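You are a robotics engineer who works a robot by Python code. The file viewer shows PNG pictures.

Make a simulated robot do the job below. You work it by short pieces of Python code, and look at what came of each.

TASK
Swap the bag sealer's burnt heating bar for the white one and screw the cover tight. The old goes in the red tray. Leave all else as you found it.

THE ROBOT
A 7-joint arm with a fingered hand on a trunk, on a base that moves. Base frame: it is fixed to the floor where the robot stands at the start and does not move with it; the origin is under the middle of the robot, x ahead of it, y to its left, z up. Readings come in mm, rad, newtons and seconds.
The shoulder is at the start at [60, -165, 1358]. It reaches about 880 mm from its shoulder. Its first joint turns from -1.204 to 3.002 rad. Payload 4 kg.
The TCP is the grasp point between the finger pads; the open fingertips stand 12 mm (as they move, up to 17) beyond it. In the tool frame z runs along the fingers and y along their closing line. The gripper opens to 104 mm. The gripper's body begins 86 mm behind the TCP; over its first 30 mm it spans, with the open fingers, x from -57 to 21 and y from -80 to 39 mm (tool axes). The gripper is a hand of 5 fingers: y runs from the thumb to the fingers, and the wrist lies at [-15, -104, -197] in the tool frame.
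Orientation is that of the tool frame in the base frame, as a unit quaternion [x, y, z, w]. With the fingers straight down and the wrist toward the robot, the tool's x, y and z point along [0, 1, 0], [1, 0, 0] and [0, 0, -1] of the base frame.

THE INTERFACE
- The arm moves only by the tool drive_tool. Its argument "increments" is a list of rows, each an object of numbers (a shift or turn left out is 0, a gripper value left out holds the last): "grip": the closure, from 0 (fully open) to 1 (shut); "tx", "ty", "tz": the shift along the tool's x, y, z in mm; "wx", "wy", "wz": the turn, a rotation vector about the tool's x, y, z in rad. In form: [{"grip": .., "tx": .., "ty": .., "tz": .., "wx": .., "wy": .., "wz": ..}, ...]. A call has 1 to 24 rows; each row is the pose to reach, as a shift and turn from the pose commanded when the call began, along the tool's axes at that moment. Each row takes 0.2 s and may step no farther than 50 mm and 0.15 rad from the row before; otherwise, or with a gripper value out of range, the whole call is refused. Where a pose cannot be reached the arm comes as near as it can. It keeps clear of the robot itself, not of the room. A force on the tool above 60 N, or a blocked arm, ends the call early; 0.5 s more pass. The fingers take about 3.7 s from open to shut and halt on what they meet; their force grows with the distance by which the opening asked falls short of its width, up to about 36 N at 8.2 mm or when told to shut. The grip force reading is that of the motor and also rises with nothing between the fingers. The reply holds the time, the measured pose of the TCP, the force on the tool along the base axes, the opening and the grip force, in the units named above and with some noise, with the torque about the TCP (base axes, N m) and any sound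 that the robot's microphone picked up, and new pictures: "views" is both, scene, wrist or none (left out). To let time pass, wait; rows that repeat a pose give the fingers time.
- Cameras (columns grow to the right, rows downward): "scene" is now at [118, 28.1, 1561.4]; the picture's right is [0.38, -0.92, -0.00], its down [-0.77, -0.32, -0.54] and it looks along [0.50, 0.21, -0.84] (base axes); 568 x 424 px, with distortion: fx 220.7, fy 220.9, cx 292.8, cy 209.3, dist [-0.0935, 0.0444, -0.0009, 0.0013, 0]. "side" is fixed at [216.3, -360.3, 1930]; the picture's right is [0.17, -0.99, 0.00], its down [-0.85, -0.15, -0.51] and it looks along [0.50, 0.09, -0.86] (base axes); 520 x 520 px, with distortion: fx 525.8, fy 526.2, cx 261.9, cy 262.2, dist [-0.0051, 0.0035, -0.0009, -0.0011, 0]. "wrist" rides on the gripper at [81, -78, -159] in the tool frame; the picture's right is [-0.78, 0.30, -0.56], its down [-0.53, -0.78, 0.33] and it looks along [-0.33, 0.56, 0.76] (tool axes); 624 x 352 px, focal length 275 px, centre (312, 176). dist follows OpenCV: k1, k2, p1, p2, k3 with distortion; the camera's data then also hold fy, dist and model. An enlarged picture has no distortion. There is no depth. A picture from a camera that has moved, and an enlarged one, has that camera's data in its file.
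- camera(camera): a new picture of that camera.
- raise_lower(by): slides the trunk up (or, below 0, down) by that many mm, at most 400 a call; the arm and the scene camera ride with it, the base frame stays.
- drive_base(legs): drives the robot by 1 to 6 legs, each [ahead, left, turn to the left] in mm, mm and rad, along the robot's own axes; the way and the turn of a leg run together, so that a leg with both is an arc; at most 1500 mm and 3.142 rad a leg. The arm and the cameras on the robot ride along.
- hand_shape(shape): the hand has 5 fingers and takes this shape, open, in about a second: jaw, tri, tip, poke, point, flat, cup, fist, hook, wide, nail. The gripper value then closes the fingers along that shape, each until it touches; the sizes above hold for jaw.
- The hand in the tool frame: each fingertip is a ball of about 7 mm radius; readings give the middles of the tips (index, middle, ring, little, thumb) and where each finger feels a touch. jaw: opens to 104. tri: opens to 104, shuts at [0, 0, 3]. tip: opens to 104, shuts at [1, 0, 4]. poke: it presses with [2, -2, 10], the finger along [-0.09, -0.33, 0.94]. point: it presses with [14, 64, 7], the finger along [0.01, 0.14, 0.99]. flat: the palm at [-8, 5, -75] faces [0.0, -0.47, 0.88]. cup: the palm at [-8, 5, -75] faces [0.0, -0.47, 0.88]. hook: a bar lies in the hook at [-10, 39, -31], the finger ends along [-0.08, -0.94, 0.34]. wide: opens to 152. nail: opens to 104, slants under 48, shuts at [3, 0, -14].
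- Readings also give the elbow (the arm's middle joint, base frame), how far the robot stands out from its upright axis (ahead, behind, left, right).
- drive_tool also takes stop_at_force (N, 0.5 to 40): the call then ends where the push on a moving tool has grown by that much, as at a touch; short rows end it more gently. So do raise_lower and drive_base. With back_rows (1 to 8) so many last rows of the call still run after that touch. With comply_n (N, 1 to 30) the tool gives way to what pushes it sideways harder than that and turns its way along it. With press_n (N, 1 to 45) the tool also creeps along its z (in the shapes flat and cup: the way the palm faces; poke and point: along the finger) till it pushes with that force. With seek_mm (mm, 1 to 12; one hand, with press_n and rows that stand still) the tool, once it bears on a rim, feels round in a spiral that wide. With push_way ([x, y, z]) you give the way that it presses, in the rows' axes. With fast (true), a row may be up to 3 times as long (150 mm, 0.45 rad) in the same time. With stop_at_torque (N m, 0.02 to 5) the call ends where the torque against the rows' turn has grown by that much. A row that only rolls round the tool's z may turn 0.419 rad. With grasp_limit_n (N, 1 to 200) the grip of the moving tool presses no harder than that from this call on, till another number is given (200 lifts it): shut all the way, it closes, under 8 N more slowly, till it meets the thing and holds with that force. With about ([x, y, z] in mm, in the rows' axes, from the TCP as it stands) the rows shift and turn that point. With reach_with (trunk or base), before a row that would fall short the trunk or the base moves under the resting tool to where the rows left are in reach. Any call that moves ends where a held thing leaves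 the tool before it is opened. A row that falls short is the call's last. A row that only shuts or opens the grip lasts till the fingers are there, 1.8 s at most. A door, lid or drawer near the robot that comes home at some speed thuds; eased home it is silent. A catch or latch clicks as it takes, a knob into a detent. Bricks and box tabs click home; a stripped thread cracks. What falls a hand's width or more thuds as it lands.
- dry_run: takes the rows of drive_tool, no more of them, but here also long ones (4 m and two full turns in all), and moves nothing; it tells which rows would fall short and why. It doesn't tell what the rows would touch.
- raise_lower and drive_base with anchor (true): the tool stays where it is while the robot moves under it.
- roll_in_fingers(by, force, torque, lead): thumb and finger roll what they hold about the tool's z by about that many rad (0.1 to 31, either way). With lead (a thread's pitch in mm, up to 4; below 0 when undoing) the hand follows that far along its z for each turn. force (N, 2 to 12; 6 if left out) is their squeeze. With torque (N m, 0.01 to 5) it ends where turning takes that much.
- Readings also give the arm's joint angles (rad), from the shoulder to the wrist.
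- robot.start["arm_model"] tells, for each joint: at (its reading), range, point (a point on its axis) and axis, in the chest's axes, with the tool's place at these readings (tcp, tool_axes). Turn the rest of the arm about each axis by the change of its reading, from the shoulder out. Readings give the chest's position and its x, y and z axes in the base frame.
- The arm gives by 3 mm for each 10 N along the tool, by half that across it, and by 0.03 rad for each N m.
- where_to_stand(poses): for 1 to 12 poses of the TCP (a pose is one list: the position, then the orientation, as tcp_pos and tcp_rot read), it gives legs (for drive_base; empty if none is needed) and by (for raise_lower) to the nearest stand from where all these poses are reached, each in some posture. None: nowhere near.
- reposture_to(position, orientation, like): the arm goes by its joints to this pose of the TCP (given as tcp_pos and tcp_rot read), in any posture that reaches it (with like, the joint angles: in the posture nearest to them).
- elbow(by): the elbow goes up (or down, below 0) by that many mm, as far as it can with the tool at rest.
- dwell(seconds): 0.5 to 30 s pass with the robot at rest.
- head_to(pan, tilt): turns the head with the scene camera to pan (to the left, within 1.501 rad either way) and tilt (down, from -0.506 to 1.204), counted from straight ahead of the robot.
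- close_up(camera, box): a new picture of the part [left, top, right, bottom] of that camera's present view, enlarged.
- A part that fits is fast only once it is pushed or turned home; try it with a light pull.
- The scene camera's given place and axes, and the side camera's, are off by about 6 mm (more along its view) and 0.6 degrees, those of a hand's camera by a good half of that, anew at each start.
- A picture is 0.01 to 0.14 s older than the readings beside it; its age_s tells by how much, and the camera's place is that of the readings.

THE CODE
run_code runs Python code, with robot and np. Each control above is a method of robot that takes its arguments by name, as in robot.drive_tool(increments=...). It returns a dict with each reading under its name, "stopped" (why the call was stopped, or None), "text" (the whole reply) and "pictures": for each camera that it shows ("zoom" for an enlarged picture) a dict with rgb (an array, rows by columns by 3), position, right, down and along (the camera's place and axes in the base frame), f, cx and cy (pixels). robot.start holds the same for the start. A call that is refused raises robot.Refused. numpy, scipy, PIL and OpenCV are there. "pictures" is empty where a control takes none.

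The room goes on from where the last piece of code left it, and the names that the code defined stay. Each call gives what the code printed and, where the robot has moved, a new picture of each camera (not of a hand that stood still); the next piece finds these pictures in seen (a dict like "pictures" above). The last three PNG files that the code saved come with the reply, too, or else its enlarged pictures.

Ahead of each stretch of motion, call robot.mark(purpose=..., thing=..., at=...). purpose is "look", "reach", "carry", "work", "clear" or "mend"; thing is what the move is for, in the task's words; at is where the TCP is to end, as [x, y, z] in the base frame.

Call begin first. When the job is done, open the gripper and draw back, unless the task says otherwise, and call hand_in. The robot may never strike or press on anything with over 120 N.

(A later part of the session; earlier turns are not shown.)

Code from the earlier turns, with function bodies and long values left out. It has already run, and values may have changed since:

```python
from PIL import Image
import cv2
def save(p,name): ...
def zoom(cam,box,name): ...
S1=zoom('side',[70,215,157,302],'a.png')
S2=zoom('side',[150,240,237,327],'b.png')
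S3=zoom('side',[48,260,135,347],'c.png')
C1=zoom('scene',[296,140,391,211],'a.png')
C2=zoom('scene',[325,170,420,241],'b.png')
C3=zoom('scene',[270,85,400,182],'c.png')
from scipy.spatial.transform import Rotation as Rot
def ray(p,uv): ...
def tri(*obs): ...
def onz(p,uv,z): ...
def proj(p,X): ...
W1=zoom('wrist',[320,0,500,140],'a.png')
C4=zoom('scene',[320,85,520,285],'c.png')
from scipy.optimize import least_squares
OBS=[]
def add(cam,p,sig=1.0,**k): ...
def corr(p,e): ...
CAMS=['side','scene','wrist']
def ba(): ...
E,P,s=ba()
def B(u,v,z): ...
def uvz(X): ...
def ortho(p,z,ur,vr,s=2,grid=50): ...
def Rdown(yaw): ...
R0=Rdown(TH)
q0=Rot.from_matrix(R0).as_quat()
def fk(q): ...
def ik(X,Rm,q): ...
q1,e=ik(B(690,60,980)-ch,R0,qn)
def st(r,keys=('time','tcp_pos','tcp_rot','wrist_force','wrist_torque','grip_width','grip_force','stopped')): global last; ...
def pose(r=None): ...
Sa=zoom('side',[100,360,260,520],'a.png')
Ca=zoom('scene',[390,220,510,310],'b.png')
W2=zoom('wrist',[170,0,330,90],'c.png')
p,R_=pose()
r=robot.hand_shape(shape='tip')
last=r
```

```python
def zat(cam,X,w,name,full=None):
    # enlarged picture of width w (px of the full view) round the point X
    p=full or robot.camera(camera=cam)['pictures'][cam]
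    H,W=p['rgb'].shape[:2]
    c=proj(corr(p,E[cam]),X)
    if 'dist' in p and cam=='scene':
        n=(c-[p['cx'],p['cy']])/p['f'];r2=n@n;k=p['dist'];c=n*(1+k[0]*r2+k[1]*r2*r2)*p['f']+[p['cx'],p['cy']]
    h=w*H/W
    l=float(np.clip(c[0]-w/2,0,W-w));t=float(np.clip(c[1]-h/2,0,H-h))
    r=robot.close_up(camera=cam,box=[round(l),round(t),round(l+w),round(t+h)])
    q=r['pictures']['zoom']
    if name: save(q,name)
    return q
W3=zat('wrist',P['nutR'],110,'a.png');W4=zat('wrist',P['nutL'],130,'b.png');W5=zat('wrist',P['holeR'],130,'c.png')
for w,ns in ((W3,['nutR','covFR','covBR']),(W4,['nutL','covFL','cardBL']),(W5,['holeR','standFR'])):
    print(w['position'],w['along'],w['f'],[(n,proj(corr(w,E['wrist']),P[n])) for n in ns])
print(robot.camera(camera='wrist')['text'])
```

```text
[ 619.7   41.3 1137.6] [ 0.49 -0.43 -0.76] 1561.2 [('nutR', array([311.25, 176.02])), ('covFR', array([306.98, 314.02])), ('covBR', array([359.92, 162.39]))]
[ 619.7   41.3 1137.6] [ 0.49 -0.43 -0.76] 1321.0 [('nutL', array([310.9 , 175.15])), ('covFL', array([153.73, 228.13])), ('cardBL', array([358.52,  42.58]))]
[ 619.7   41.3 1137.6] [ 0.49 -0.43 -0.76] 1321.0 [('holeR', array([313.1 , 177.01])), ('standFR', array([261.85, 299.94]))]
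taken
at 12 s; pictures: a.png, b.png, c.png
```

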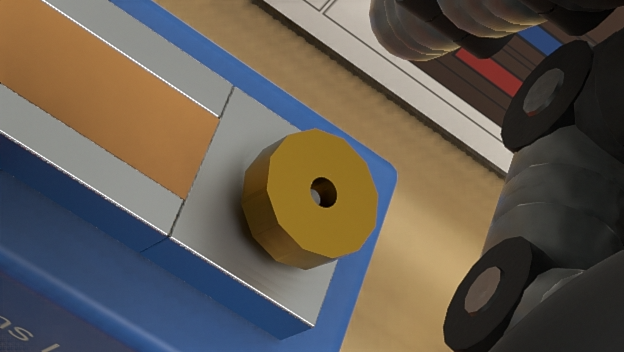

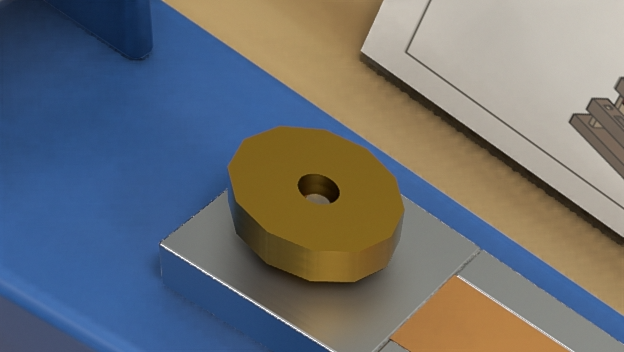

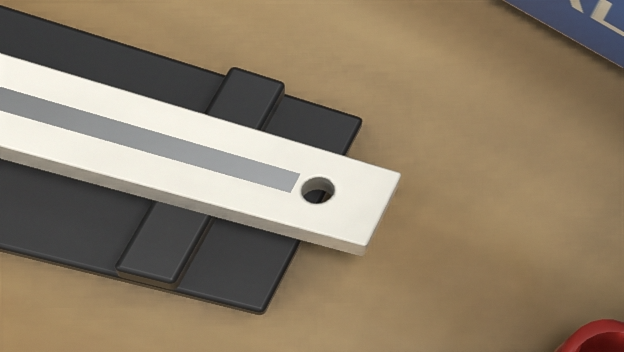

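```python
add('wrist',W3,sig=1.5,nutR=(323,192),covFR=(313,327),winBR=(220,118),winFR=(184,200))
add('wrist',W4,sig=1.5,nutL=(319,189),covFL=(160,243),cardBL=(360,53),winBL=(456,275),winFL=(390,339))
add('wrist',W5,sig=1.5,holeR=(318,190),barBR=(401,174),barFR=(366,246))
add('side',S1,winBL=(317,228),winFL=(289,269))
add('side',S2,winBR=(233,207),winFR=(211,252))
add('side',S3,barBR=(473,253),barFR=(457,289),barBL=(65,196),barFL=(52,231))
E,P,s=ba()
print(s.x[:18]);print(np.abs(s.fun[18:]).max())
for n in P: print(n,uvz(P[n]))
C5=zat('scene',(P['holeL']+P['holeR'])/2,95,'a.png')
C6=zat('scene',P['nutL'],95,'b.png')
```

```text
[-0.13 -0.51 -0.31  0.38 -0.98  0.42  0.55  0.54 -1.03  0.18  0.25  2.09 -0.52 -0.03 -0.07 -0.1   0.38  1.62]
1.8509364135124713
barBR [681.24 177.73 814.8 ]
barFR [664.21 174.31 819.41]
card2TL [1058.52 -161.52 1061.09]
cardBL [859.05 294.64 803.47]
cardBR [ 857.06 -127.62  802.39]
cardTL [1011.82  293.48 1063.1 ]
cardTR [1012.62 -128.87 1059.84]
covBR [785.55  14.11 865.95]
covFL [747.51 263.79 864.99]
covFR [745.84  14.29 865.67]
holeL [642.14 325.65 822.68]
holeR [669.02 187.33 822.09]
nutL [767.17 247.75 880.43]
nutR [765.83  30.24 880.92]
screw [764.58 -12.12 805.36]
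standFL [619.69 320.27 803.45]
standFR [647.06 182.49 801.32]
tabFR [752.04 -22.51 804.01]
winBL [778.05 225.26 864.59]
winBR [776.25  52.24 866.36]
winFL [755.11 224.74 867.79]
winFR [755.14  52.28 865.78]
at 14 s; pictures: a.png, b.png
```

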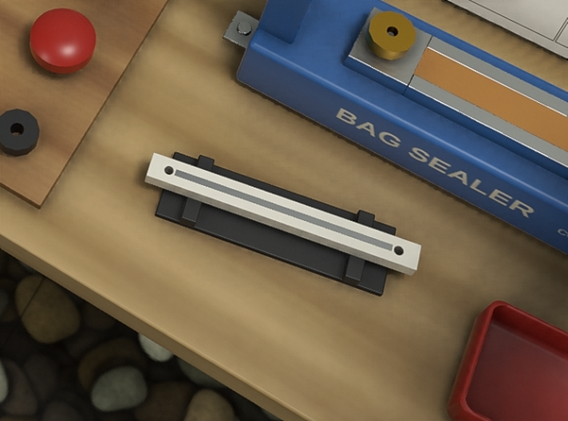

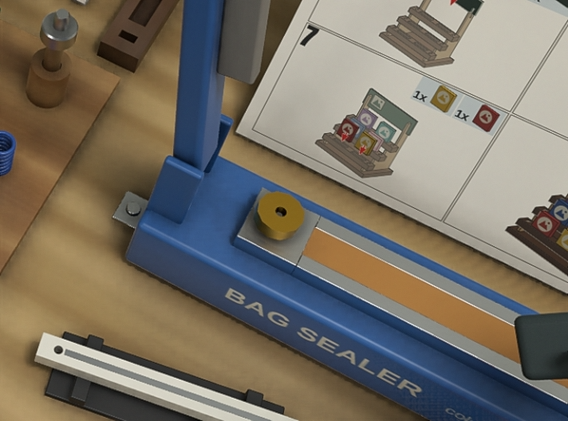

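```python
add('scene',C5,holeL=(168.5,170.5),holeR=(398.5,250.5),nutL=(392,31.5),barBL=(153,152),barBR=(421,244),standFL=(155,215),standFR=(382,294))
add('scene',C6,nutL=(280.5,212),covFL=(237,234),cardBL=(234,132),winBL=(316,227),winFL=(302,254))
from scipy.spatial.transform import Slerp
from scipy.ndimage import gaussian_filter1d
GR=[0.0]
def rows_to(pts,Rt=None,grip=None,speed=200,round_=12,n=None,gspan=(0,1),rspan=(0,1),p0=None):
    p,Rc=pose()
    if p0 is not None: p=p0
    Rt=Rc if Rt is None else Rt
    W=np.array([p]+[np.array(x,float) for x in pts]);d=np.r_[0,np.cumsum(np.linalg.norm(np.diff(W,axis=0),axis=1))]
    L=max(d[-1],1e-6);N=max(int(L),20);ss=np.linspace(0,L,N)
    D=np.array([np.interp(ss,d,W[:,i]) for i in range(3)]).T
    if len(pts)>1 and round_:
        ext=np.r_[2*D[0]-D[:0:-1],D,2*D[-1]-D[-2::-1]]
        D=gaussian_filter1d(ext,round_*N/L,axis=0)[N-1:2*N-1]
    rv=Rot.from_matrix(Rc.T@Rt).as_rotvec()
    n=n or int(np.clip(max(np.ceil(1.5*L/(speed*0.2)),np.ceil(np.linalg.norm(rv)*1.6/0.14/(rspan[1]-rspan[0]))),2,24))
    rows=[]
    for k in range(1,n+1):
        t=k/n;s_=t*t*(3-2*t)
        X=np.array([np.interp(s_*L,ss,D[:,i]) for i in range(3)]);tt=Rc.T@(X-p)
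        w=rv*np.clip((s_-rspan[0])/(rspan[1]-rspan[0]),0,1)
        row=dict(zip(('tx','ty','tz','wx','wy','wz'),map(float,np.r_[tt,w])))
        if grip is not None: row['grip']=float(GR[0]+(grip-GR[0])*np.clip((t-gspan[0])/(gspan[1]-gspan[0]),0,1))
        rows.append(row)
    return rows
def drive(rows,**k):
    r=robot.drive_tool(increments=rows,**k)
    for x in rows:
        if 'grip' in x: GR[0]=x['grip']
    st(r);return r
def go(pts,Rt=None,grip=None,opts={},**k):
    return drive(rows_to(pts,Rt,grip,**k),**opts)
def mark(pur,thing,X): robot.mark(purpose=pur,thing=thing,at=[float(round(x,1)) for x in X])
T=B(766,30,902)
mark('reach','right cover nut',B(766,30,879))
r=go([B(745,38,930),T],R0,grip=0.56,n=10)
print(r['text'])
W6=zat('wrist',P['nutR'],150,'a.png');print(proj(corr(W6,E['wrist']),P['nutR']))
W7=zat('wrist',P['nutL'],130,'b.png');print(proj(corr(W7,E['wrist']),P['nutL']))
S7=zat('side',P['nutR'],87,'c.png')
```

```text
time=16.7 | tcp_pos=[760.0, -103.8, 902.1] | tcp_rot=[0.765, 0.644, 0.0, 0.0] | wrist_force=[-0.1, -0.2, 0.1] | wrist_torque=[0.03, 0.03, 0.03] | grip_width=48.7 | grip_force=6.8 | stopped=None | uvz [766.48  29.75 902.1 ]
time: 16.7
tcp_pos: [760.0, -103.8, 902.1]
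tcp_rot: [0.765, 0.644, 0.0, 0.0]
wrist_force: [-0.1, -0.2, 0.1]
wrist_torque: [0.03, 0.03, 0.03]
grip_width: 48.7
grip_force: 6.8
shape: tip
fingertips: [[-0.7, 30.4, 3.4], [-9.0, -4.5, -47.7], [-25.2, -7.5, -54.6], [-36.8, -7.4, -62.0], [-0.5, -33.5, 3.0]]
joint angles: [0.012, 0.494, -0.054, 1.798, 0.284, -1.145, 0.358]
elbow: [339.8, -137.9, 1057.2]
joints allow a turn about the tool's z of: [3.491, -3.491]
trunk travel left (down, up): [-854.0, 56.0]
robot x, y, heading: [251.1, 187.7, 0.003]
stands out: [559.0, 240.0, 240.0, 396.0]
chest position: [256.6, 184.7, 1359.2]
chest axes: [[1.0, 0.0029, -0.0014], [-0.0029, 1.0, 0.0028], [0.0014, -0.0028, 1.0]]
head pan, tilt: [0.394, 0.997]
[313.99 175.8 ]
[-268.95  123.28]
at 17 s; pictures: scene, wrist, side, a.png, b.png, c.png
```

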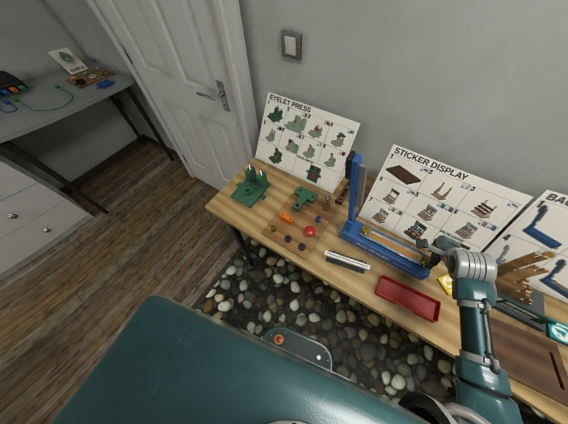

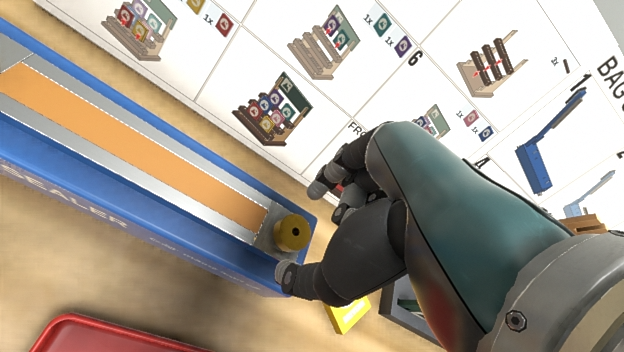

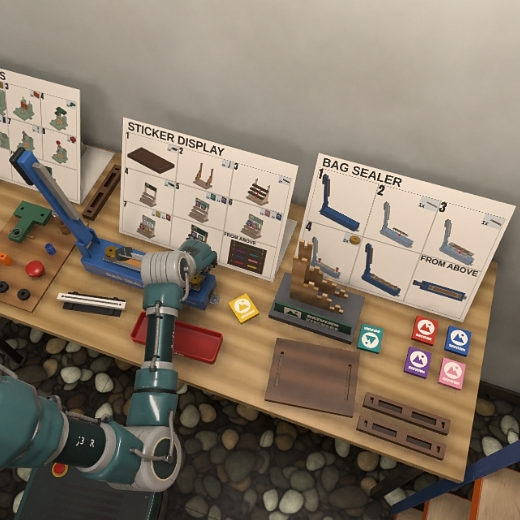

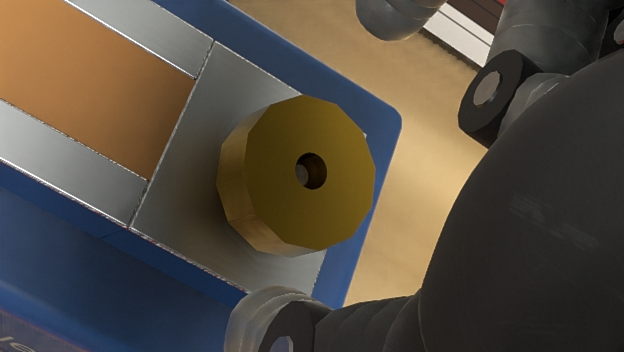

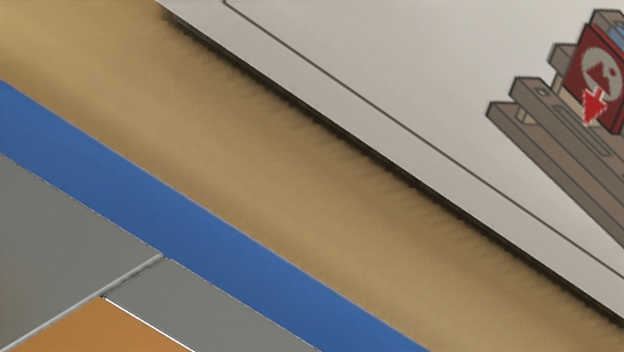

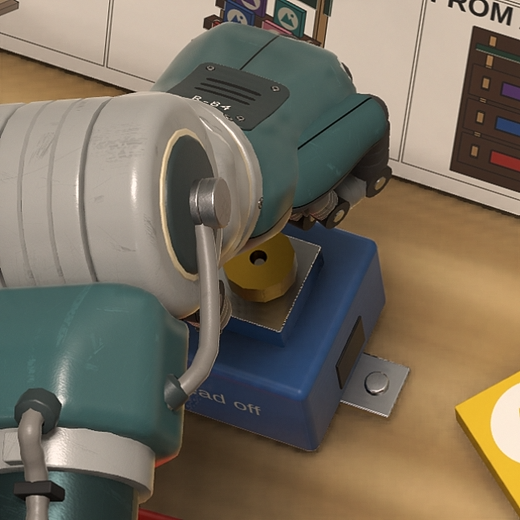

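```python
add('wrist',W6,sig=1.5,nutR=(310.5,171),winBR=(196,79),winFR=(149,181))
add('wrist',W7,sig=1.5,winBL=(103,296))
def tips(r=None):
    r=r or last;p,R_=pose(r);return [p+R_@np.array(t) for t in r['fingertips']]
def ball(im,p,X,rad,col=(0,255,0)):
    d=X-p['position'];d/=np.linalg.norm(d);a=np.cross(d,[0,0,1]);a/=np.linalg.norm(a);b=np.cross(d,a)
    for t in np.linspace(0,2*np.pi,48):
        c=proj(p,X+rad*(a*np.cos(t)+b*np.sin(t)));cv2.circle(im,tuple(int(round(x)) for x in c),1,col,-1)
    c=proj(p,X);cv2.drawMarker(im,tuple(int(round(x)) for x in c),col,0,8);return c
tp=tips();r_hover=last
Wi=zat('wrist',tp[0],104,None);Wt=zat('wrist',tp[4],104,None);Ct=zat('scene',pose()[0],95,None)
for w,cam,nm in ((Wi,'wrist','a.png'),(Wt,'wrist','b.png'),(Ct,'scene','c.png')):
    im=w['rgb'].copy();print([ball(im,corr(w,E[cam]),tp[i],7.5) for i in (0,4)])
    Image.fromarray(im).resize((im.shape[1]*2,im.shape[0]*2),Image.LANCZOS).save(nm)
```

```text
[array([309.94, 174.94]), array([149.5 , 661.05])]
[array([ 471.04, -308.36]), array([310.6 , 177.75])]
[array([292.18, 168.78]), array([265.54, 261.  ])]
at 17 s; pictures: a.png, b.png, c.png
```

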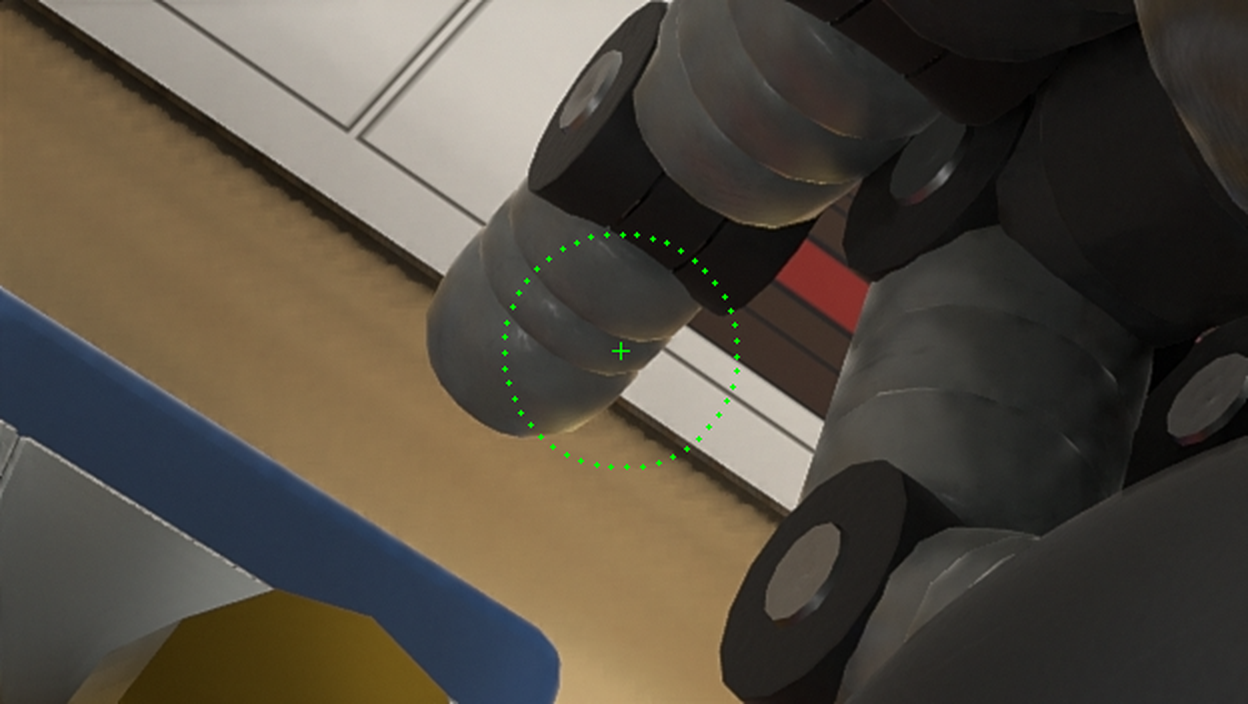

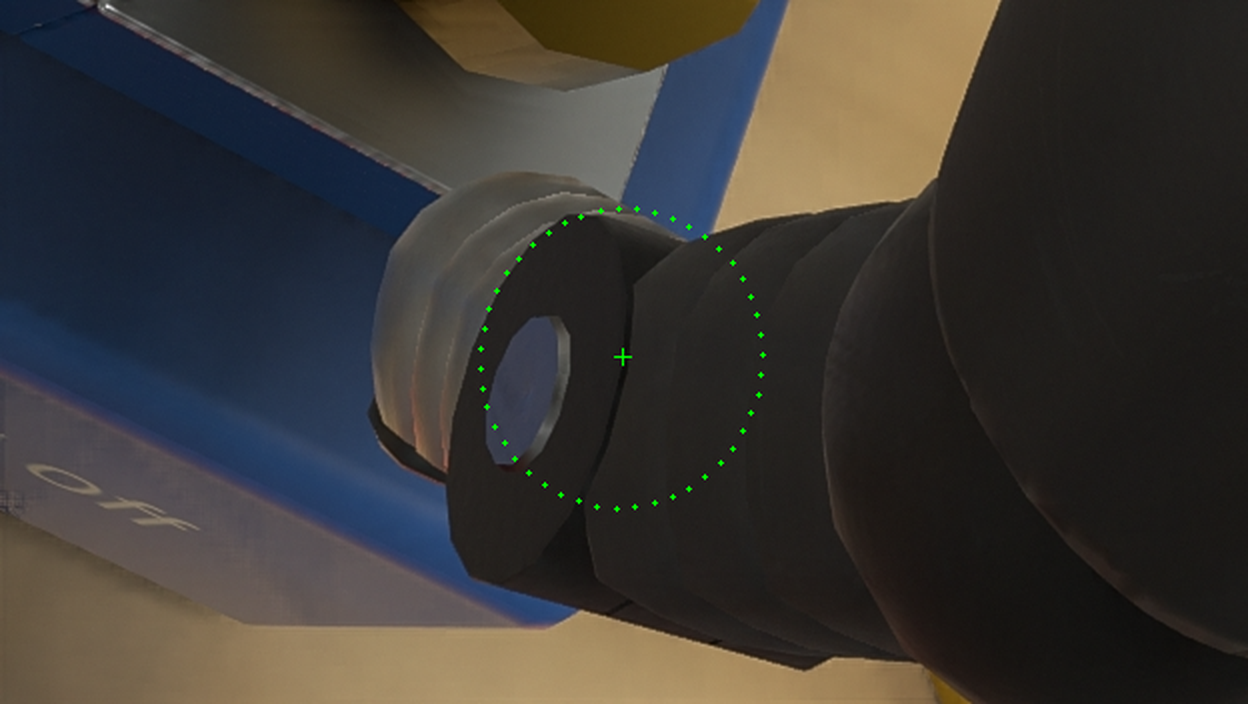

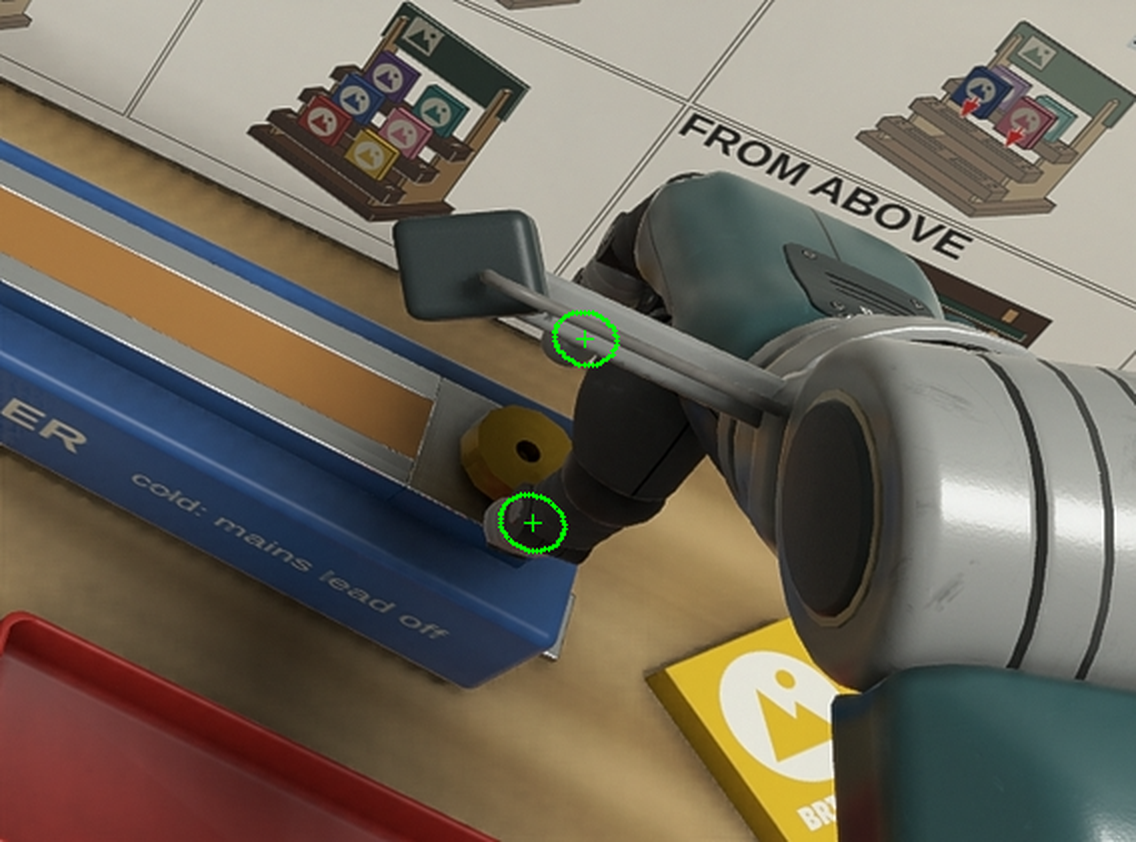

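```python
KNOWN=[('wrist',Wi,tp[0],np.array([266.5,164]),3.),('wrist',Wt,tp[4],np.array([260,165.]),6.),
       ('scene',Ct,tp[4],np.array([258,263.5]),1.5),('scene',Ct,tp[0],np.array([286,169.]),1.5)]
add('scene',Ct,nutR=(263.5,225.5),winBR=(217,200),winFR=(207.5,229.5))
PRI={'side':np.array([5,5,9,.008,.008,.008]),'scene':np.array([5,5,9,.008,.008,.008]),'wrist':np.array([3,3,5,.005,.005,.005])}
PRE={id(x) for x in (C1,C2,C3,C4,W1,W2)}
def ba(sd=2.0):
    names=sorted({o[2] for o in OBS if sum(q[2]==o[2] for q in OBS)>1})
    X0=[P[n] if n in P else tri(*[(corr(o[1],E[o[0]]),o[3]) for o in OBS if o[2]==n])[0] for n in names]
    def f(x):
        E_={c:x[6*i:6*i+6]*PRI[c] for i,c in enumerate(CAMS)}
        P_=dict(zip(names,x[21:].reshape(-1,3)))
        Rz=Rot.from_rotvec([0,0,x[20]*.0007*sd]).as_matrix();dt=np.array([x[18],x[19],0])*sd
        r=[x[:21]];cache={}
        for c,p,n,uv,s in OBS:
            if n in P_:
                if id(p) not in cache: cache[id(p)]=corr(p,E_[c])
                X=P_[n] if id(p) not in PRE else Rz@P_[n]+dt
                r.append((proj(cache[id(p)],X)-uv)/s)
        for c,p,X,uv,s in KNOWN: r.append((proj(corr(p,E_[c]),X)-uv)/s)
        return np.concatenate(r)
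    s=least_squares(f,np.r_[np.concatenate([E[c]/PRI[c] for c in CAMS]),0,0,0,np.ravel(X0)],loss='soft_l1',f_scale=2)
    x=s.x
    return {c:x[6*i:6*i+6]*PRI[c] for i,c in enumerate(CAMS)},dict(zip(names,x[21:].reshape(-1,3))),s
E,P,s=ba()
print(s.x[:21]);print(np.abs(s.fun[21:]).max(),s.fun[-8:])
cov=np.sqrt(np.diag(np.linalg.inv(s.jac.T@s.jac)))[21:].reshape(-1,3)
for n,c in zip(P,cov): print(n,uvz(P[n]),c)
w=corr(W6,E['wrist'])
for uv in [(303,95),(339,105),(375,188),(318,251),(253,193),(249,132),(272,105)]: print(np.linalg.norm(onz(w,uv,P['nutR'][2])-P['nutR']))
```

```text
[ 0.86  0.18 -0.81  0.78 -0.96  0.23  1.    0.68 -1.26  0.67  0.18  1.78  1.71  1.   -0.18  1.52 -0.5   1.67  1.09  0.68 -0.14]
1.6996257259461345 [ 0.73  0.12  0.09 -0.43  0.07 -0.35 -0.79  1.43]
barBL [647.53 335.62 826.22] [1.38 1.18 2.57]
barBR [681.36 173.67 820.25] [1.08 0.93 2.33]
barFR [664.53 170.39 823.54] [1.03 0.94 2.38]
card2TL [1059.22 -165.37 1065.32] [3.92 1.78 3.43]
cardBL [860.52 292.53 806.28] [1.64 1.14 2.6 ]
cardBR [ 859.43 -131.26  804.58] [2.16 1.41 2.59]
cardTL [1011.52  289.95 1068.31] [2.92 1.66 2.81]
cardTR [1013.23 -132.73 1063.97] [3.64 1.67 3.37]
covBR [786.47  10.59 869.05] [1.39 1.04 2.44]
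covFL [747.62 260.09 869.23] [1.25 1.01 2.22]
covFR [746.64  10.7  868.73] [0.96 1.01 1.91]
holeL [642.1  322.02 826.66] [1.29 1.03 2.1 ]
holeR [669.5  183.69 825.34] [1.01 0.91 2.03]
nutL [766.97 243.92 884.85] [1.14 0.95 1.99]
nutR [766.48  26.66 884.08] [0.92 0.98 1.83]
screw [765.79 -15.57 808.09] [1.34 1.07 2.43]
standFL [620.23 317.32 806.09] [1.34 1.11 2.46]
standFR [648.55 179.83 802.83] [1.16 0.97 2.23]
tabFR [753.27 -26.   806.58] [1.36 1.08 2.48]
winBL [777.77 221.28 870.26] [1.01 0.97 1.82]
winBR [777.24  48.81 869.44] [0.97 0.97 1.92]
winFL [755.69 221.36 870.96] [1.25 0.96 2.23]
winFR [755.91  48.77 868.99] [0.92 0.96 1.9 ]
13.94223787779719
14.317006963495102
13.901444144906243
14.05242138809989
12.625251704303528
13.85148840468242
13.77231165576456
at 17 s; pictures: none, as the robot has not moved
```

```python
T=B(767.3,27.2,882)
mark('reach','right cover nut',T)
r=go([T],R0,grip=0.66,n=4,opts=dict(stop_at_force=4))
print(r['fingertips'])
r=drive([{'grip':1.0},{'grip':1.0},{'grip':1.0}],grasp_limit_n=6);print(r['text'])
W8=zat('wrist',P['nutR'],150,'a.png');print(proj(corr(W8,E['wrist']),P['nutR']))
```

```text
time=18.0 | tcp_pos=[761.6, -108.4, 882.3] | tcp_rot=[0.768, 0.641, 0.0, -0.001] | wrist_force=[0.4, -0.3, -0.3] | wrist_torque=[0.0, -0.01, 0.02] | grip_width=35.8 | grip_force=0.0 | stopped=None | uvz [768.85  25.5  882.3 ]
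[[0.1, 24.9, 4.8], [-9.0, -4.5, -47.7], [-25.2, -7.5, -54.6], [-36.3, -8.1, -61.9], [0.1, -26.4, 2.8]]
time=19.8 | tcp_pos=[761.3, -108.4, 882.4] | tcp_rot=[0.768, 0.641, 0.0, -0.001] | wrist_force=[-0.8, 0.0, -0.3] | wrist_torque=[0.0, -0.03, -0.02] | grip_width=21.9 | grip_force=4.7 | stopped=None | uvz [768.56  25.45 882.4 ]
time: 19.8
tcp_pos: [761.3, -108.4, 882.4]
tcp_rot: [0.768, 0.641, 0.0, -0.001]
wrist_force: [-0.8, 0.0, -0.3]
mean force: [0.06, -0.19, 0.13]
wrist_torque: [0.0, -0.03, -0.02]
grip_width: 21.9
grip_force: 4.7
shape: tip
fingertips: [[-0.1, 15.8, 4.6], [-8.2, -3.0, -54.9], [-24.6, -7.1, -62.0], [-35.8, -8.4, -66.6], [0.2, -21.4, 3.8]]
touch: [[1.0, 11.7, 4.0], -, -, -, [1.7, -15.2, 3.5]]
joint angles: [0.009, 0.48, -0.059, 1.738, 0.272, -1.089, 0.353]
elbow: [336.2, -134.3, 1057.6]
joints allow a turn about the tool's z of: [3.316, -3.316]
trunk travel left (down, up): [-854.0, 56.0]
robot x, y, heading: [251.2, 187.7, 0.003]
stands out: [552.0, 240.0, 240.0, 391.0]
chest position: [255.1, 182.9, 1359.8]
chest axes: [[1.0, 0.0029, -0.0015], [-0.0029, 1.0, 0.0028], [0.0015, -0.0028, 1.0]]
head pan, tilt: [0.394, 0.997]
[312.97 176.43]
at 20 s; pictures: scene, wrist, side, a.png
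```

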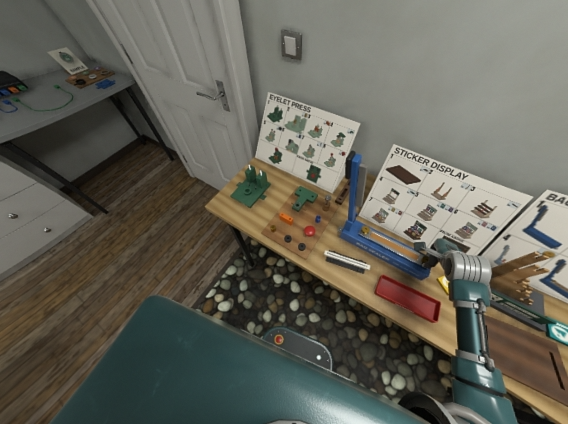

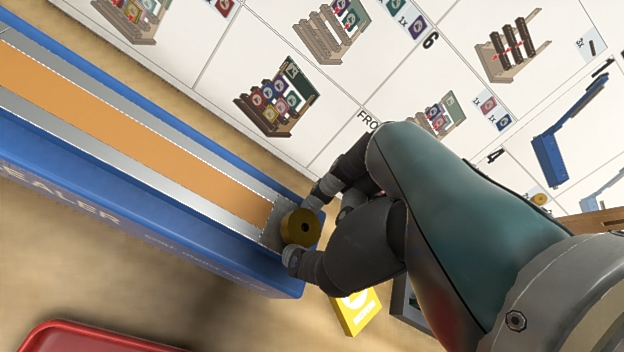

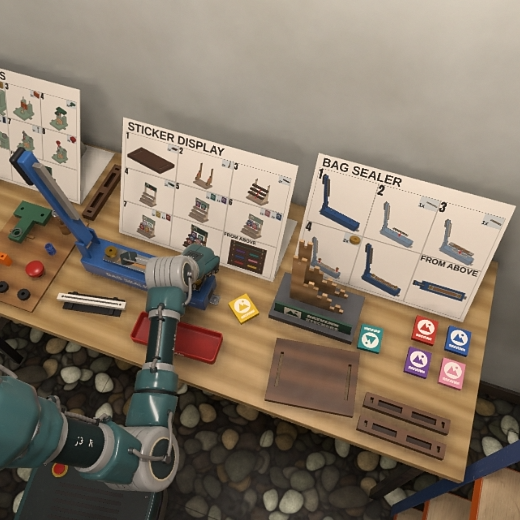

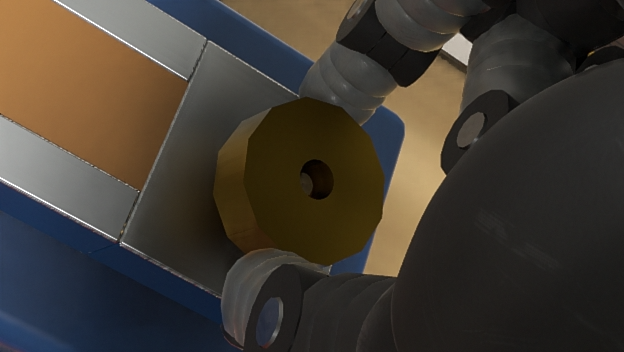

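```python
mark('work','right cover nut',B(768.5,25.5,884))
r=robot.roll_in_fingers(by=-6.3,force=8,lead=-1.5);print(r['text']);last=r
W9=zat('wrist',P['nutR'],150,'a.png');print(proj(corr(W9,E['wrist']),P['nutR']))
```

```text
time: 53.9
tcp_pos: [760.4, -104.8, 884.8]
tcp_rot: [0.762, 0.648, -0.002, 0.001]
wrist_force: [0.3, 0.6, 0.5]
mean force: [-0.33, -0.09, -0.43]
wrist_torque: [-0.01, -0.01, -0.01]
grip_width: 30.2
grip_force: 0.0
shape: tip
fingertips: [[0.0, 23.3, 4.0], [-9.1, -3.5, -47.9], [-24.6, -6.8, -55.3], [-37.9, -8.0, -63.2], [0.3, -23.2, 3.0]]
joint angles: [0.007, 0.489, -0.065, 1.752, 0.281, -1.094, 0.344]
elbow: [335.5, -138.7, 1056.7]
trunk travel left (down, up): [-853.0, 57.0]
robot x, y, heading: [251.2, 187.7, 0.003]
stands out: [555.0, 240.0, 240.0, 395.0]
chest position: [255.0, 183.0, 1359.8]
chest axes: [[1.0, 0.0029, -0.0014], [-0.0029, 1.0, 0.0028], [0.0014, -0.0028, 1.0]]
head pan, tilt: [0.394, 0.997]
fingers rolled: -6.301
strokes: 4
[310.57 175.57]
at 54 s; pictures: scene, wrist, side, a.png
```

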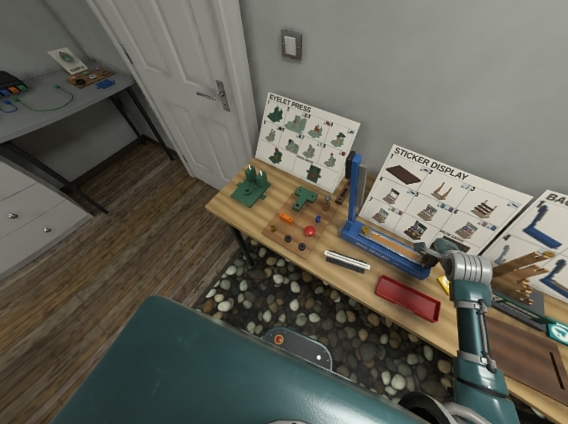

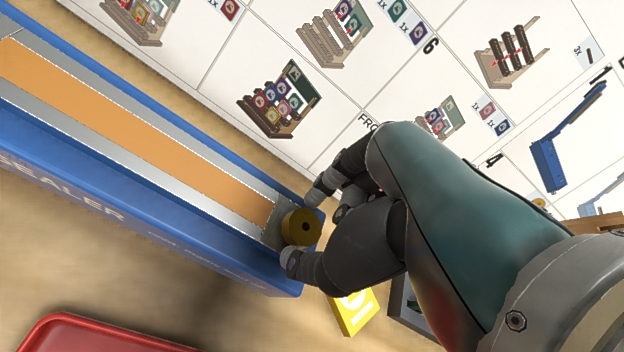

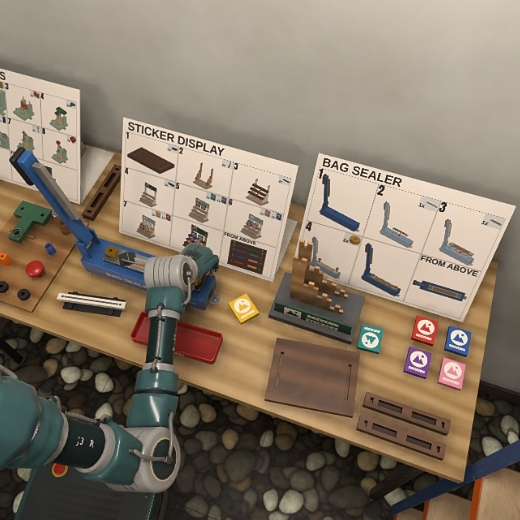

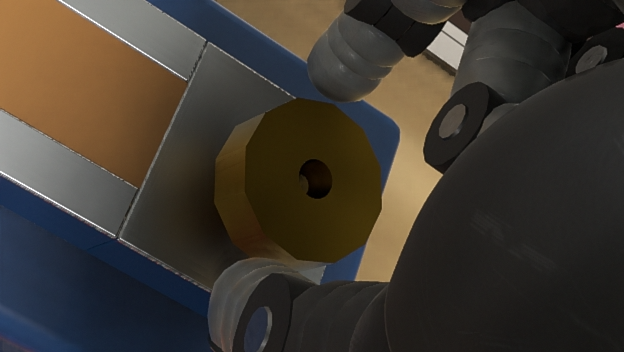

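```python
def crop(p,c,h=40,k=8):
    x,y=int(c[0]),int(c[1]);im=Image.fromarray(p['rgb']).crop((x-h,y-h,x+h,y+h)).resize((2*h*k,2*h*k),Image.BICUBIC)
    a=np.array(im).astype(float);a=255*(a/max(a.max(),1))**0.6
    return a.astype('u1')
Image.fromarray(np.vstack([np.hstack([crop(w,(316,180),25),crop(w,(187,81),25),crop(w,(138,189),25)]) for w in (W8,W9)])).save('a.png')
for w,uvs in ((W8,[(317,179.5),(187.5,81),(139.5,191)]),(W9,[(315.5,179),(186.5,81),(136.5,188)])):
    w=corr(w,E['wrist'])
    print(uvz(onz(w,uvs[0],884)),uvz(onz(w,uvs[0],885)),uvz(onz(w,uvs[1],869.2)),uvz(onz(w,uvs[2],869.2)))
```

```text
[766.41  25.73 884.  ] [765.92  26.22 885.  ] [777.3   48.53 869.2 ] [755.63  48.55 869.2 ]
[766.46  25.53 884.  ] [765.96  26.02 885.  ] [776.88  48.68 869.2 ] [755.24  48.85 869.2 ]
at 54 s; pictures: a.png
```

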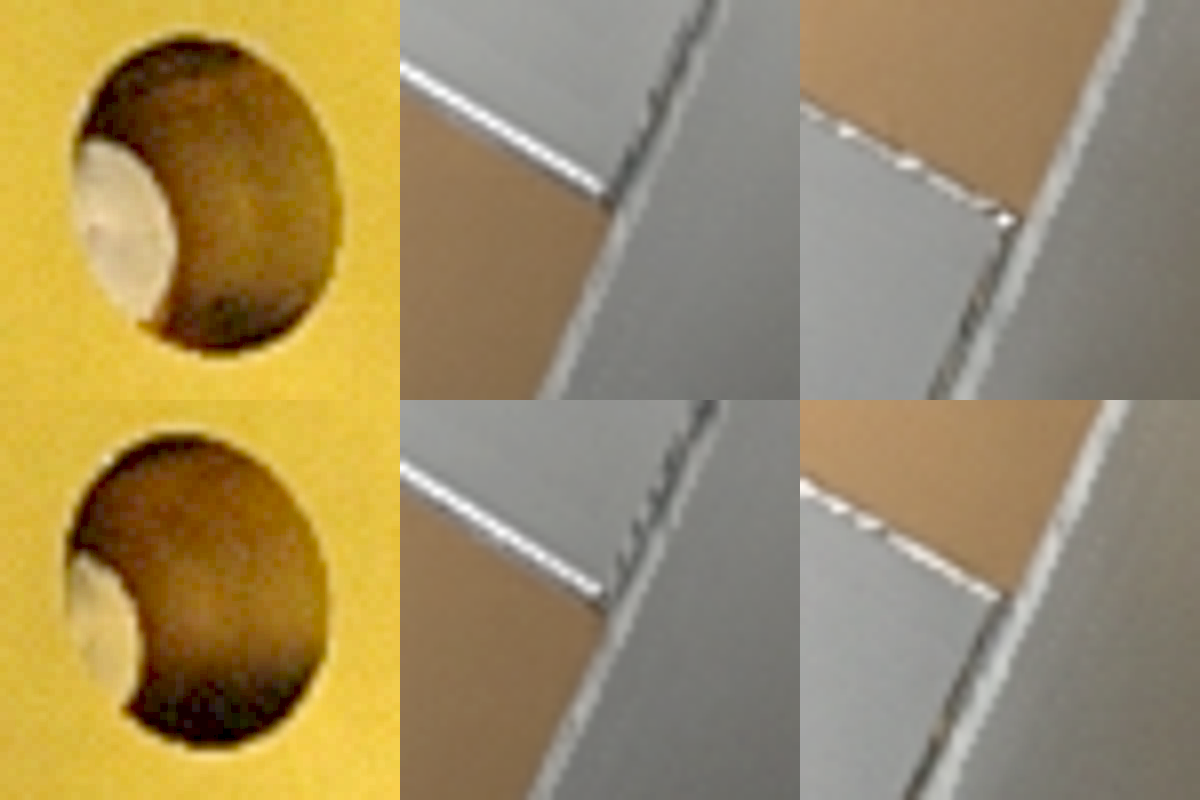

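```python
mark('work','right cover nut',B(767.5,27,890))
r=robot.roll_in_fingers(by=-31,force=6,lead=-1.0);print(r['text']);last=r
W10=zat('wrist',pose()[0],150,'a.png');print(uvz(pose()[0]))
```

```text
time: 116.9
tcp_pos: [759.6, -105.2, 889.0]
tcp_rot: [-0.577, 0.817, 0.002, -0.006]
wrist_force: [-0.2, 0.4, -0.4]
mean force: [-0.51, 0.16, -0.26]
wrist_torque: [0.0, -0.01, -0.01]
grip_width: 29.1
grip_force: 0.0
shape: tip
fingertips: [[0.5, 21.7, 3.5], [-8.3, -2.8, -50.5], [-24.8, -6.6, -58.9], [-35.5, -8.4, -63.6], [0.4, -23.4, 3.3]]
joint angles: [0.874, 0.527, -0.874, 0.756, 1.227, -1.929, -2.686]
elbow: [553.3, -134.0, 1176.2]
trunk travel left (down, up): [-853.0, 57.0]
robot x, y, heading: [251.2, 187.7, 0.003]
stands out: [664.0, 240.0, 240.0, 402.0]
chest position: [258.8, 183.2, 1359.7]
chest axes: [[1.0, 0.003, -0.0029], [-0.0029, 1.0, 0.0028], [0.0029, -0.0028, 1.0]]
head pan, tilt: [0.394, 0.997]
fingers rolled: -15.533
strokes: 6
[766.33  28.3  889.  ]
at 117 s; pictures: scene, wrist, side, a.png
```

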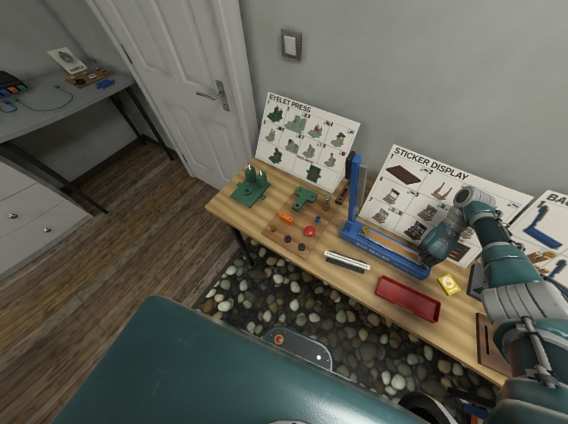

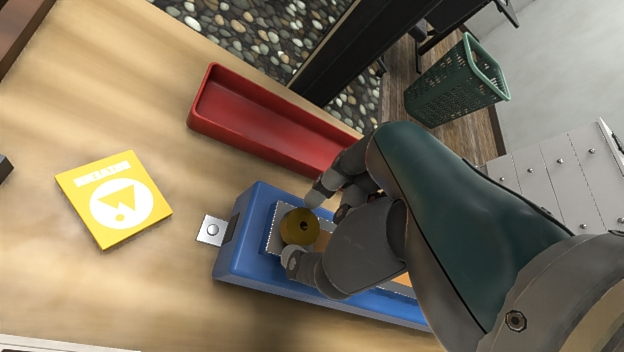

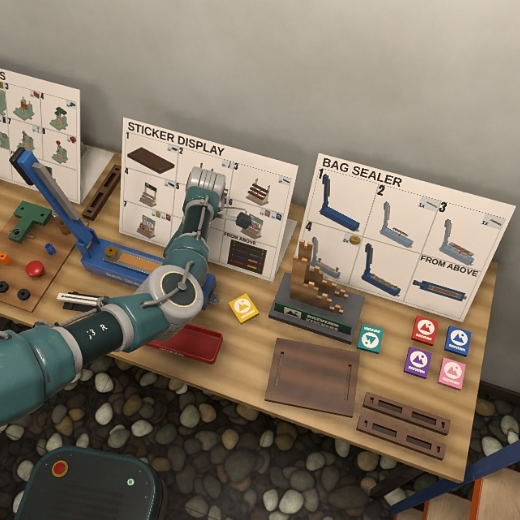

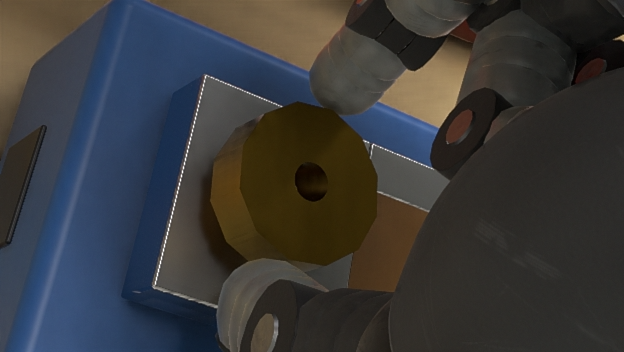

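```python
print({k:v for k,v in r.items() if k not in('text','pictures')})
W11=zat('wrist',P['screw'],150,'a.png')
for w,ns in ((W10,['nutR','covFR','covBR','winFR']),(W11,['screw','tabFR','covFR','covBR'])):
    print([(n,proj(corr(w,E['wrist']),P[n])) for n in ns])
a=robot.start['pictures']['side']['rgb'].astype(int);b=seen['side']['rgb'].astype(int)
Image.fromarray(np.clip(np.abs(a-b)*3,0,255).astype('u1')).save('b.png')
```

```text
{'stopped': None, 'time': 116.9, 'tcp_pos': [759.6, -105.2, 889.0], 'tcp_rot': [-0.577, 0.817, 0.002, -0.006], 'wrist_force': [-0.2, 0.4, -0.4], 'mean force': [-0.51, 0.16, -0.26], 'wrist_torque': [0.0, -0.01, -0.01], 'grip_width': 29.1, 'grip_force': 0.0, 'shape': 'tip', 'fingertips': [[0.5, 21.7, 3.5], [-8.3, -2.8, -50.5], [-24.8, -6.6, -58.9], [-35.5, -8.4, -63.6], [0.4, -23.4, 3.3]], 'joint angles': [0.874, 0.527, -0.874, 0.756, 1.227, -1.929, -2.686], 'elbow': [553.3, -134.0, 1176.2], 'trunk travel left (down, up)': [-853.0, 57.0], 'robot x, y, heading': [251.2, 187.7, 0.003], 'stands out': [664.0, 240.0, 240.0, 402.0], 'chest position': [258.8, 183.2, 1359.7], 'chest axes': [[1.0, 0.003, -0.0029], [-0.0029, 1.0, 0.0028], [0.0029, -0.0028, 1.0]], 'head pan, tilt': [0.394, 0.997], 'fingers rolled': -15.533, 'strokes': 6}
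[('nutR', array([287.87, 180.16])), ('covFR', array([190.99,  69.62])), ('covBR', array([138.83, 282.42])), ('winFR', array([353.84, 182.45]))]
[('screw', array([312.41, 176.4 ])), ('tabFR', array([282.01, 105.66])), ('covFR', array([576.19,  53.02])), ('covBR', array([524.03, 265.82]))]
at 117 s; pictures: a.png, b.png
```

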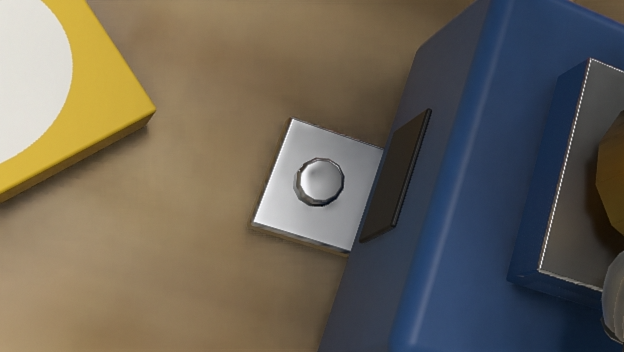

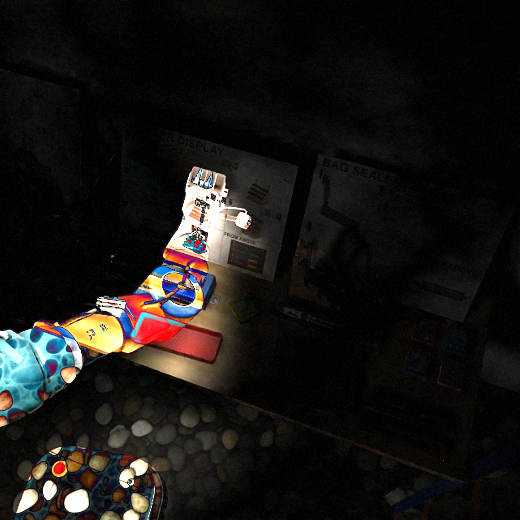

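```python
add('wrist',W10,sig=2,covFR=(205,75),covBR=(154,289))
add('wrist',W11,sig=2,tabFR=(291,118),covFR=(591,59),covBR=(539,271))
add('wrist',W8,sig=2,nutR=(317,179.5),winBR=(187.5,81),winFR=(139.5,191))
add('wrist',W9,sig=2,winBR=(186.5,81),winFR=(137.5,188.5))
E,P,s=ba()
print(s.x[:21]);print(np.abs(s.fun[21:]).max(),s.fun[-8:])
cov=np.sqrt(np.diag(np.linalg.inv(s.jac.T@s.jac)))[21:].reshape(-1,3)
for n,c in zip(P,cov): print(n,uvz(P[n]),c)
w=corr(W10,E['wrist'])
for z_ in (886,887,888,889,890): print(uvz(onz(w,(311.5,182),z_)))
S8=zat('side',B(767,310,980),120,'a.png');C7=zat('scene',B(767,310,1000),130,'b.png')
```

```text
[ 0.44  0.1  -0.87  0.86 -0.89  0.15  0.7   0.51 -1.34  0.7   0.26  1.78  1.55  0.6  -0.48  1.41 -0.37  1.6   1.08  0.63 -0.29]
2.6923283405095426 [ 1.5   2.69  0.82  0.43  0.7   0.64 -0.24  2.46]
barBL [647.41 336.74 827.41] [1.17 0.94 1.97]
barBR [681.2  174.84 821.68] [0.75 0.46 1.61]
barFR [664.42 171.59 824.85] [0.68 0.47 1.66]
card2TL [1058.6  -163.83 1067.22] [3.66 1.35 2.99]
cardBL [860.23 293.58 807.78] [1.28 0.87 1.82]
cardBR [ 859.2  -129.93  806.04] [1.9  0.87 1.8 ]
cardTL [1010.74  291.13 1070.04] [2.66 1.51 2.32]
cardTR [1012.63 -131.22 1065.82] [3.41 1.26 2.95]
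covBR [786.51  12.1  870.3 ] [0.27 0.32 0.9 ]
covFL [747.37 261.21 870.69] [0.93 0.68 1.5 ]
covFR [746.51  12.14 870.28] [0.21 0.21 0.74]
holeL [642.   323.2  827.79] [1.08 0.7  1.39]
holeR [669.37 184.88 826.66] [0.66 0.42 1.18]
nutL [766.71 245.07 886.28] [0.77 0.57 1.17]
nutR [766.15  27.9  885.79] [0.37 0.3  0.88]
screw [765.87 -14.19 809.2 ] [0.94 0.41 1.57]
standFL [620.15 318.48 807.22] [1.13 0.83 1.79]
standFR [648.44 181.   804.14] [0.89 0.52 1.45]
tabFR [754.34 -24.37 806.24] [0.35 0.34 1.06]
winBL [777.56 222.44 871.71] [0.63 0.56 1.07]
winBR [776.94  50.08 870.94] [0.43 0.3  0.98]
winFL [755.39 222.49 872.5 ] [0.91 0.57 1.51]
winFR [755.55  50.04 870.59] [0.39 0.29 0.96]
[765.39  29.62 886.  ]
[765.81  29.07 887.  ]
[766.23  28.52 888.  ]
[766.65  27.97 889.  ]
[767.06  27.42 890.  ]
at 117 s; pictures: a.png, b.png
```

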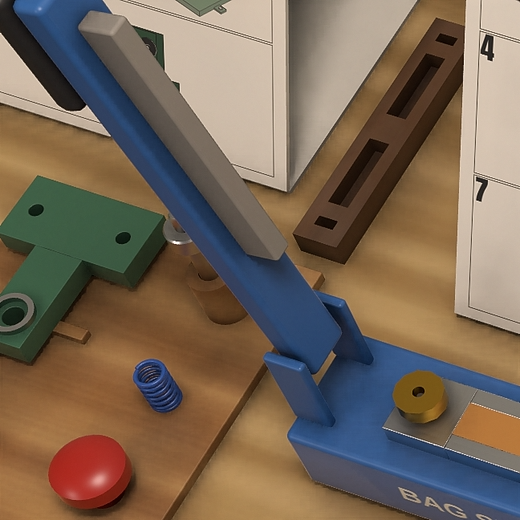

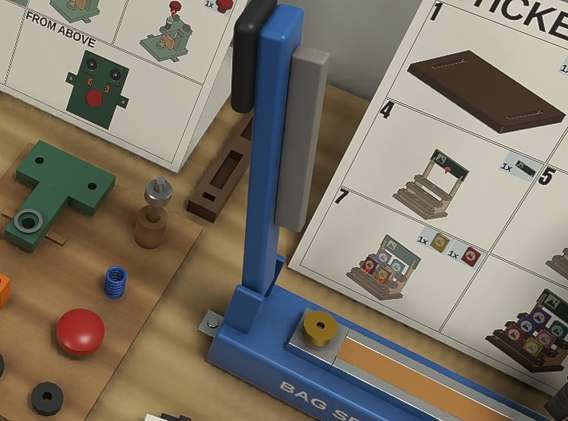

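```python
cs=lambda p:corr(p,E['side']);cc=lambda p:corr(p,E['scene']);cw=lambda p:corr(p,E['wrist'])
for a,b in (((275,260),(300,232)),((93,28),(322,64)),((287,246),(306,221)),((303,364),(262,295))):
    X,e=tri((cs(S8),a),(cc(C7),b));print(uvz(X),e)
mark('work','right cover nut',B(767,28,893))
r=robot.roll_in_fingers(by=-31,force=6,lead=-1.0);print(r['text'],r['stopped']);last=r
W12=zat('wrist',pose()[0],150,'a.png');print(uvz(pose()[0]))
```

```text
[758.62 289.93 999.89] [0.04 0.04]
[ 752.34  318.36 1167.72] [2.14 2.14]
[769.59 289.69 999.16] [0.84 0.84]
[747.78 295.81 916.73] [0.47 0.47]
time: 158.5
tcp_pos: [760.4, -107.2, 904.9]
tcp_rot: [-0.577, 0.817, 0.006, -0.005]
wrist_force: [0.2, 0.6, 0.3]
wrist_torque: [0.01, -0.01, -0.02]
grip_width: 0.6
grip_force: 0.1
shape: tip
fingertips: [[0.7, 8.2, 3.8], [-7.5, -3.4, -47.5], [-25.2, -6.6, -55.7], [-35.9, -7.8, -61.9], [0.4, -6.3, 2.4]]
joint angles: [0.89, 0.56, -0.906, 0.799, 1.285, -1.946, -2.663]
elbow: [551.3, -142.2, 1182.8]
trunk travel left (down, up): [-854.0, 56.0]
robot x, y, heading: [251.1, 187.7, 0.003]
stands out: [665.0, 240.0, 240.0, 412.0]
chest position: [258.8, 183.1, 1360.0]
chest axes: [[1.0, 0.003, -0.0029], [-0.003, 1.0, 0.0029], [0.0029, -0.0029, 1.0]]
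head pan, tilt: [0.394, 0.997]
fingers rolled: -9.425
strokes: 4
stopped: the grip shut on nothing the grip shut on nothing
[767.46  26.47 904.9 ]
at 159 s; pictures: scene, wrist, side, a.png
```

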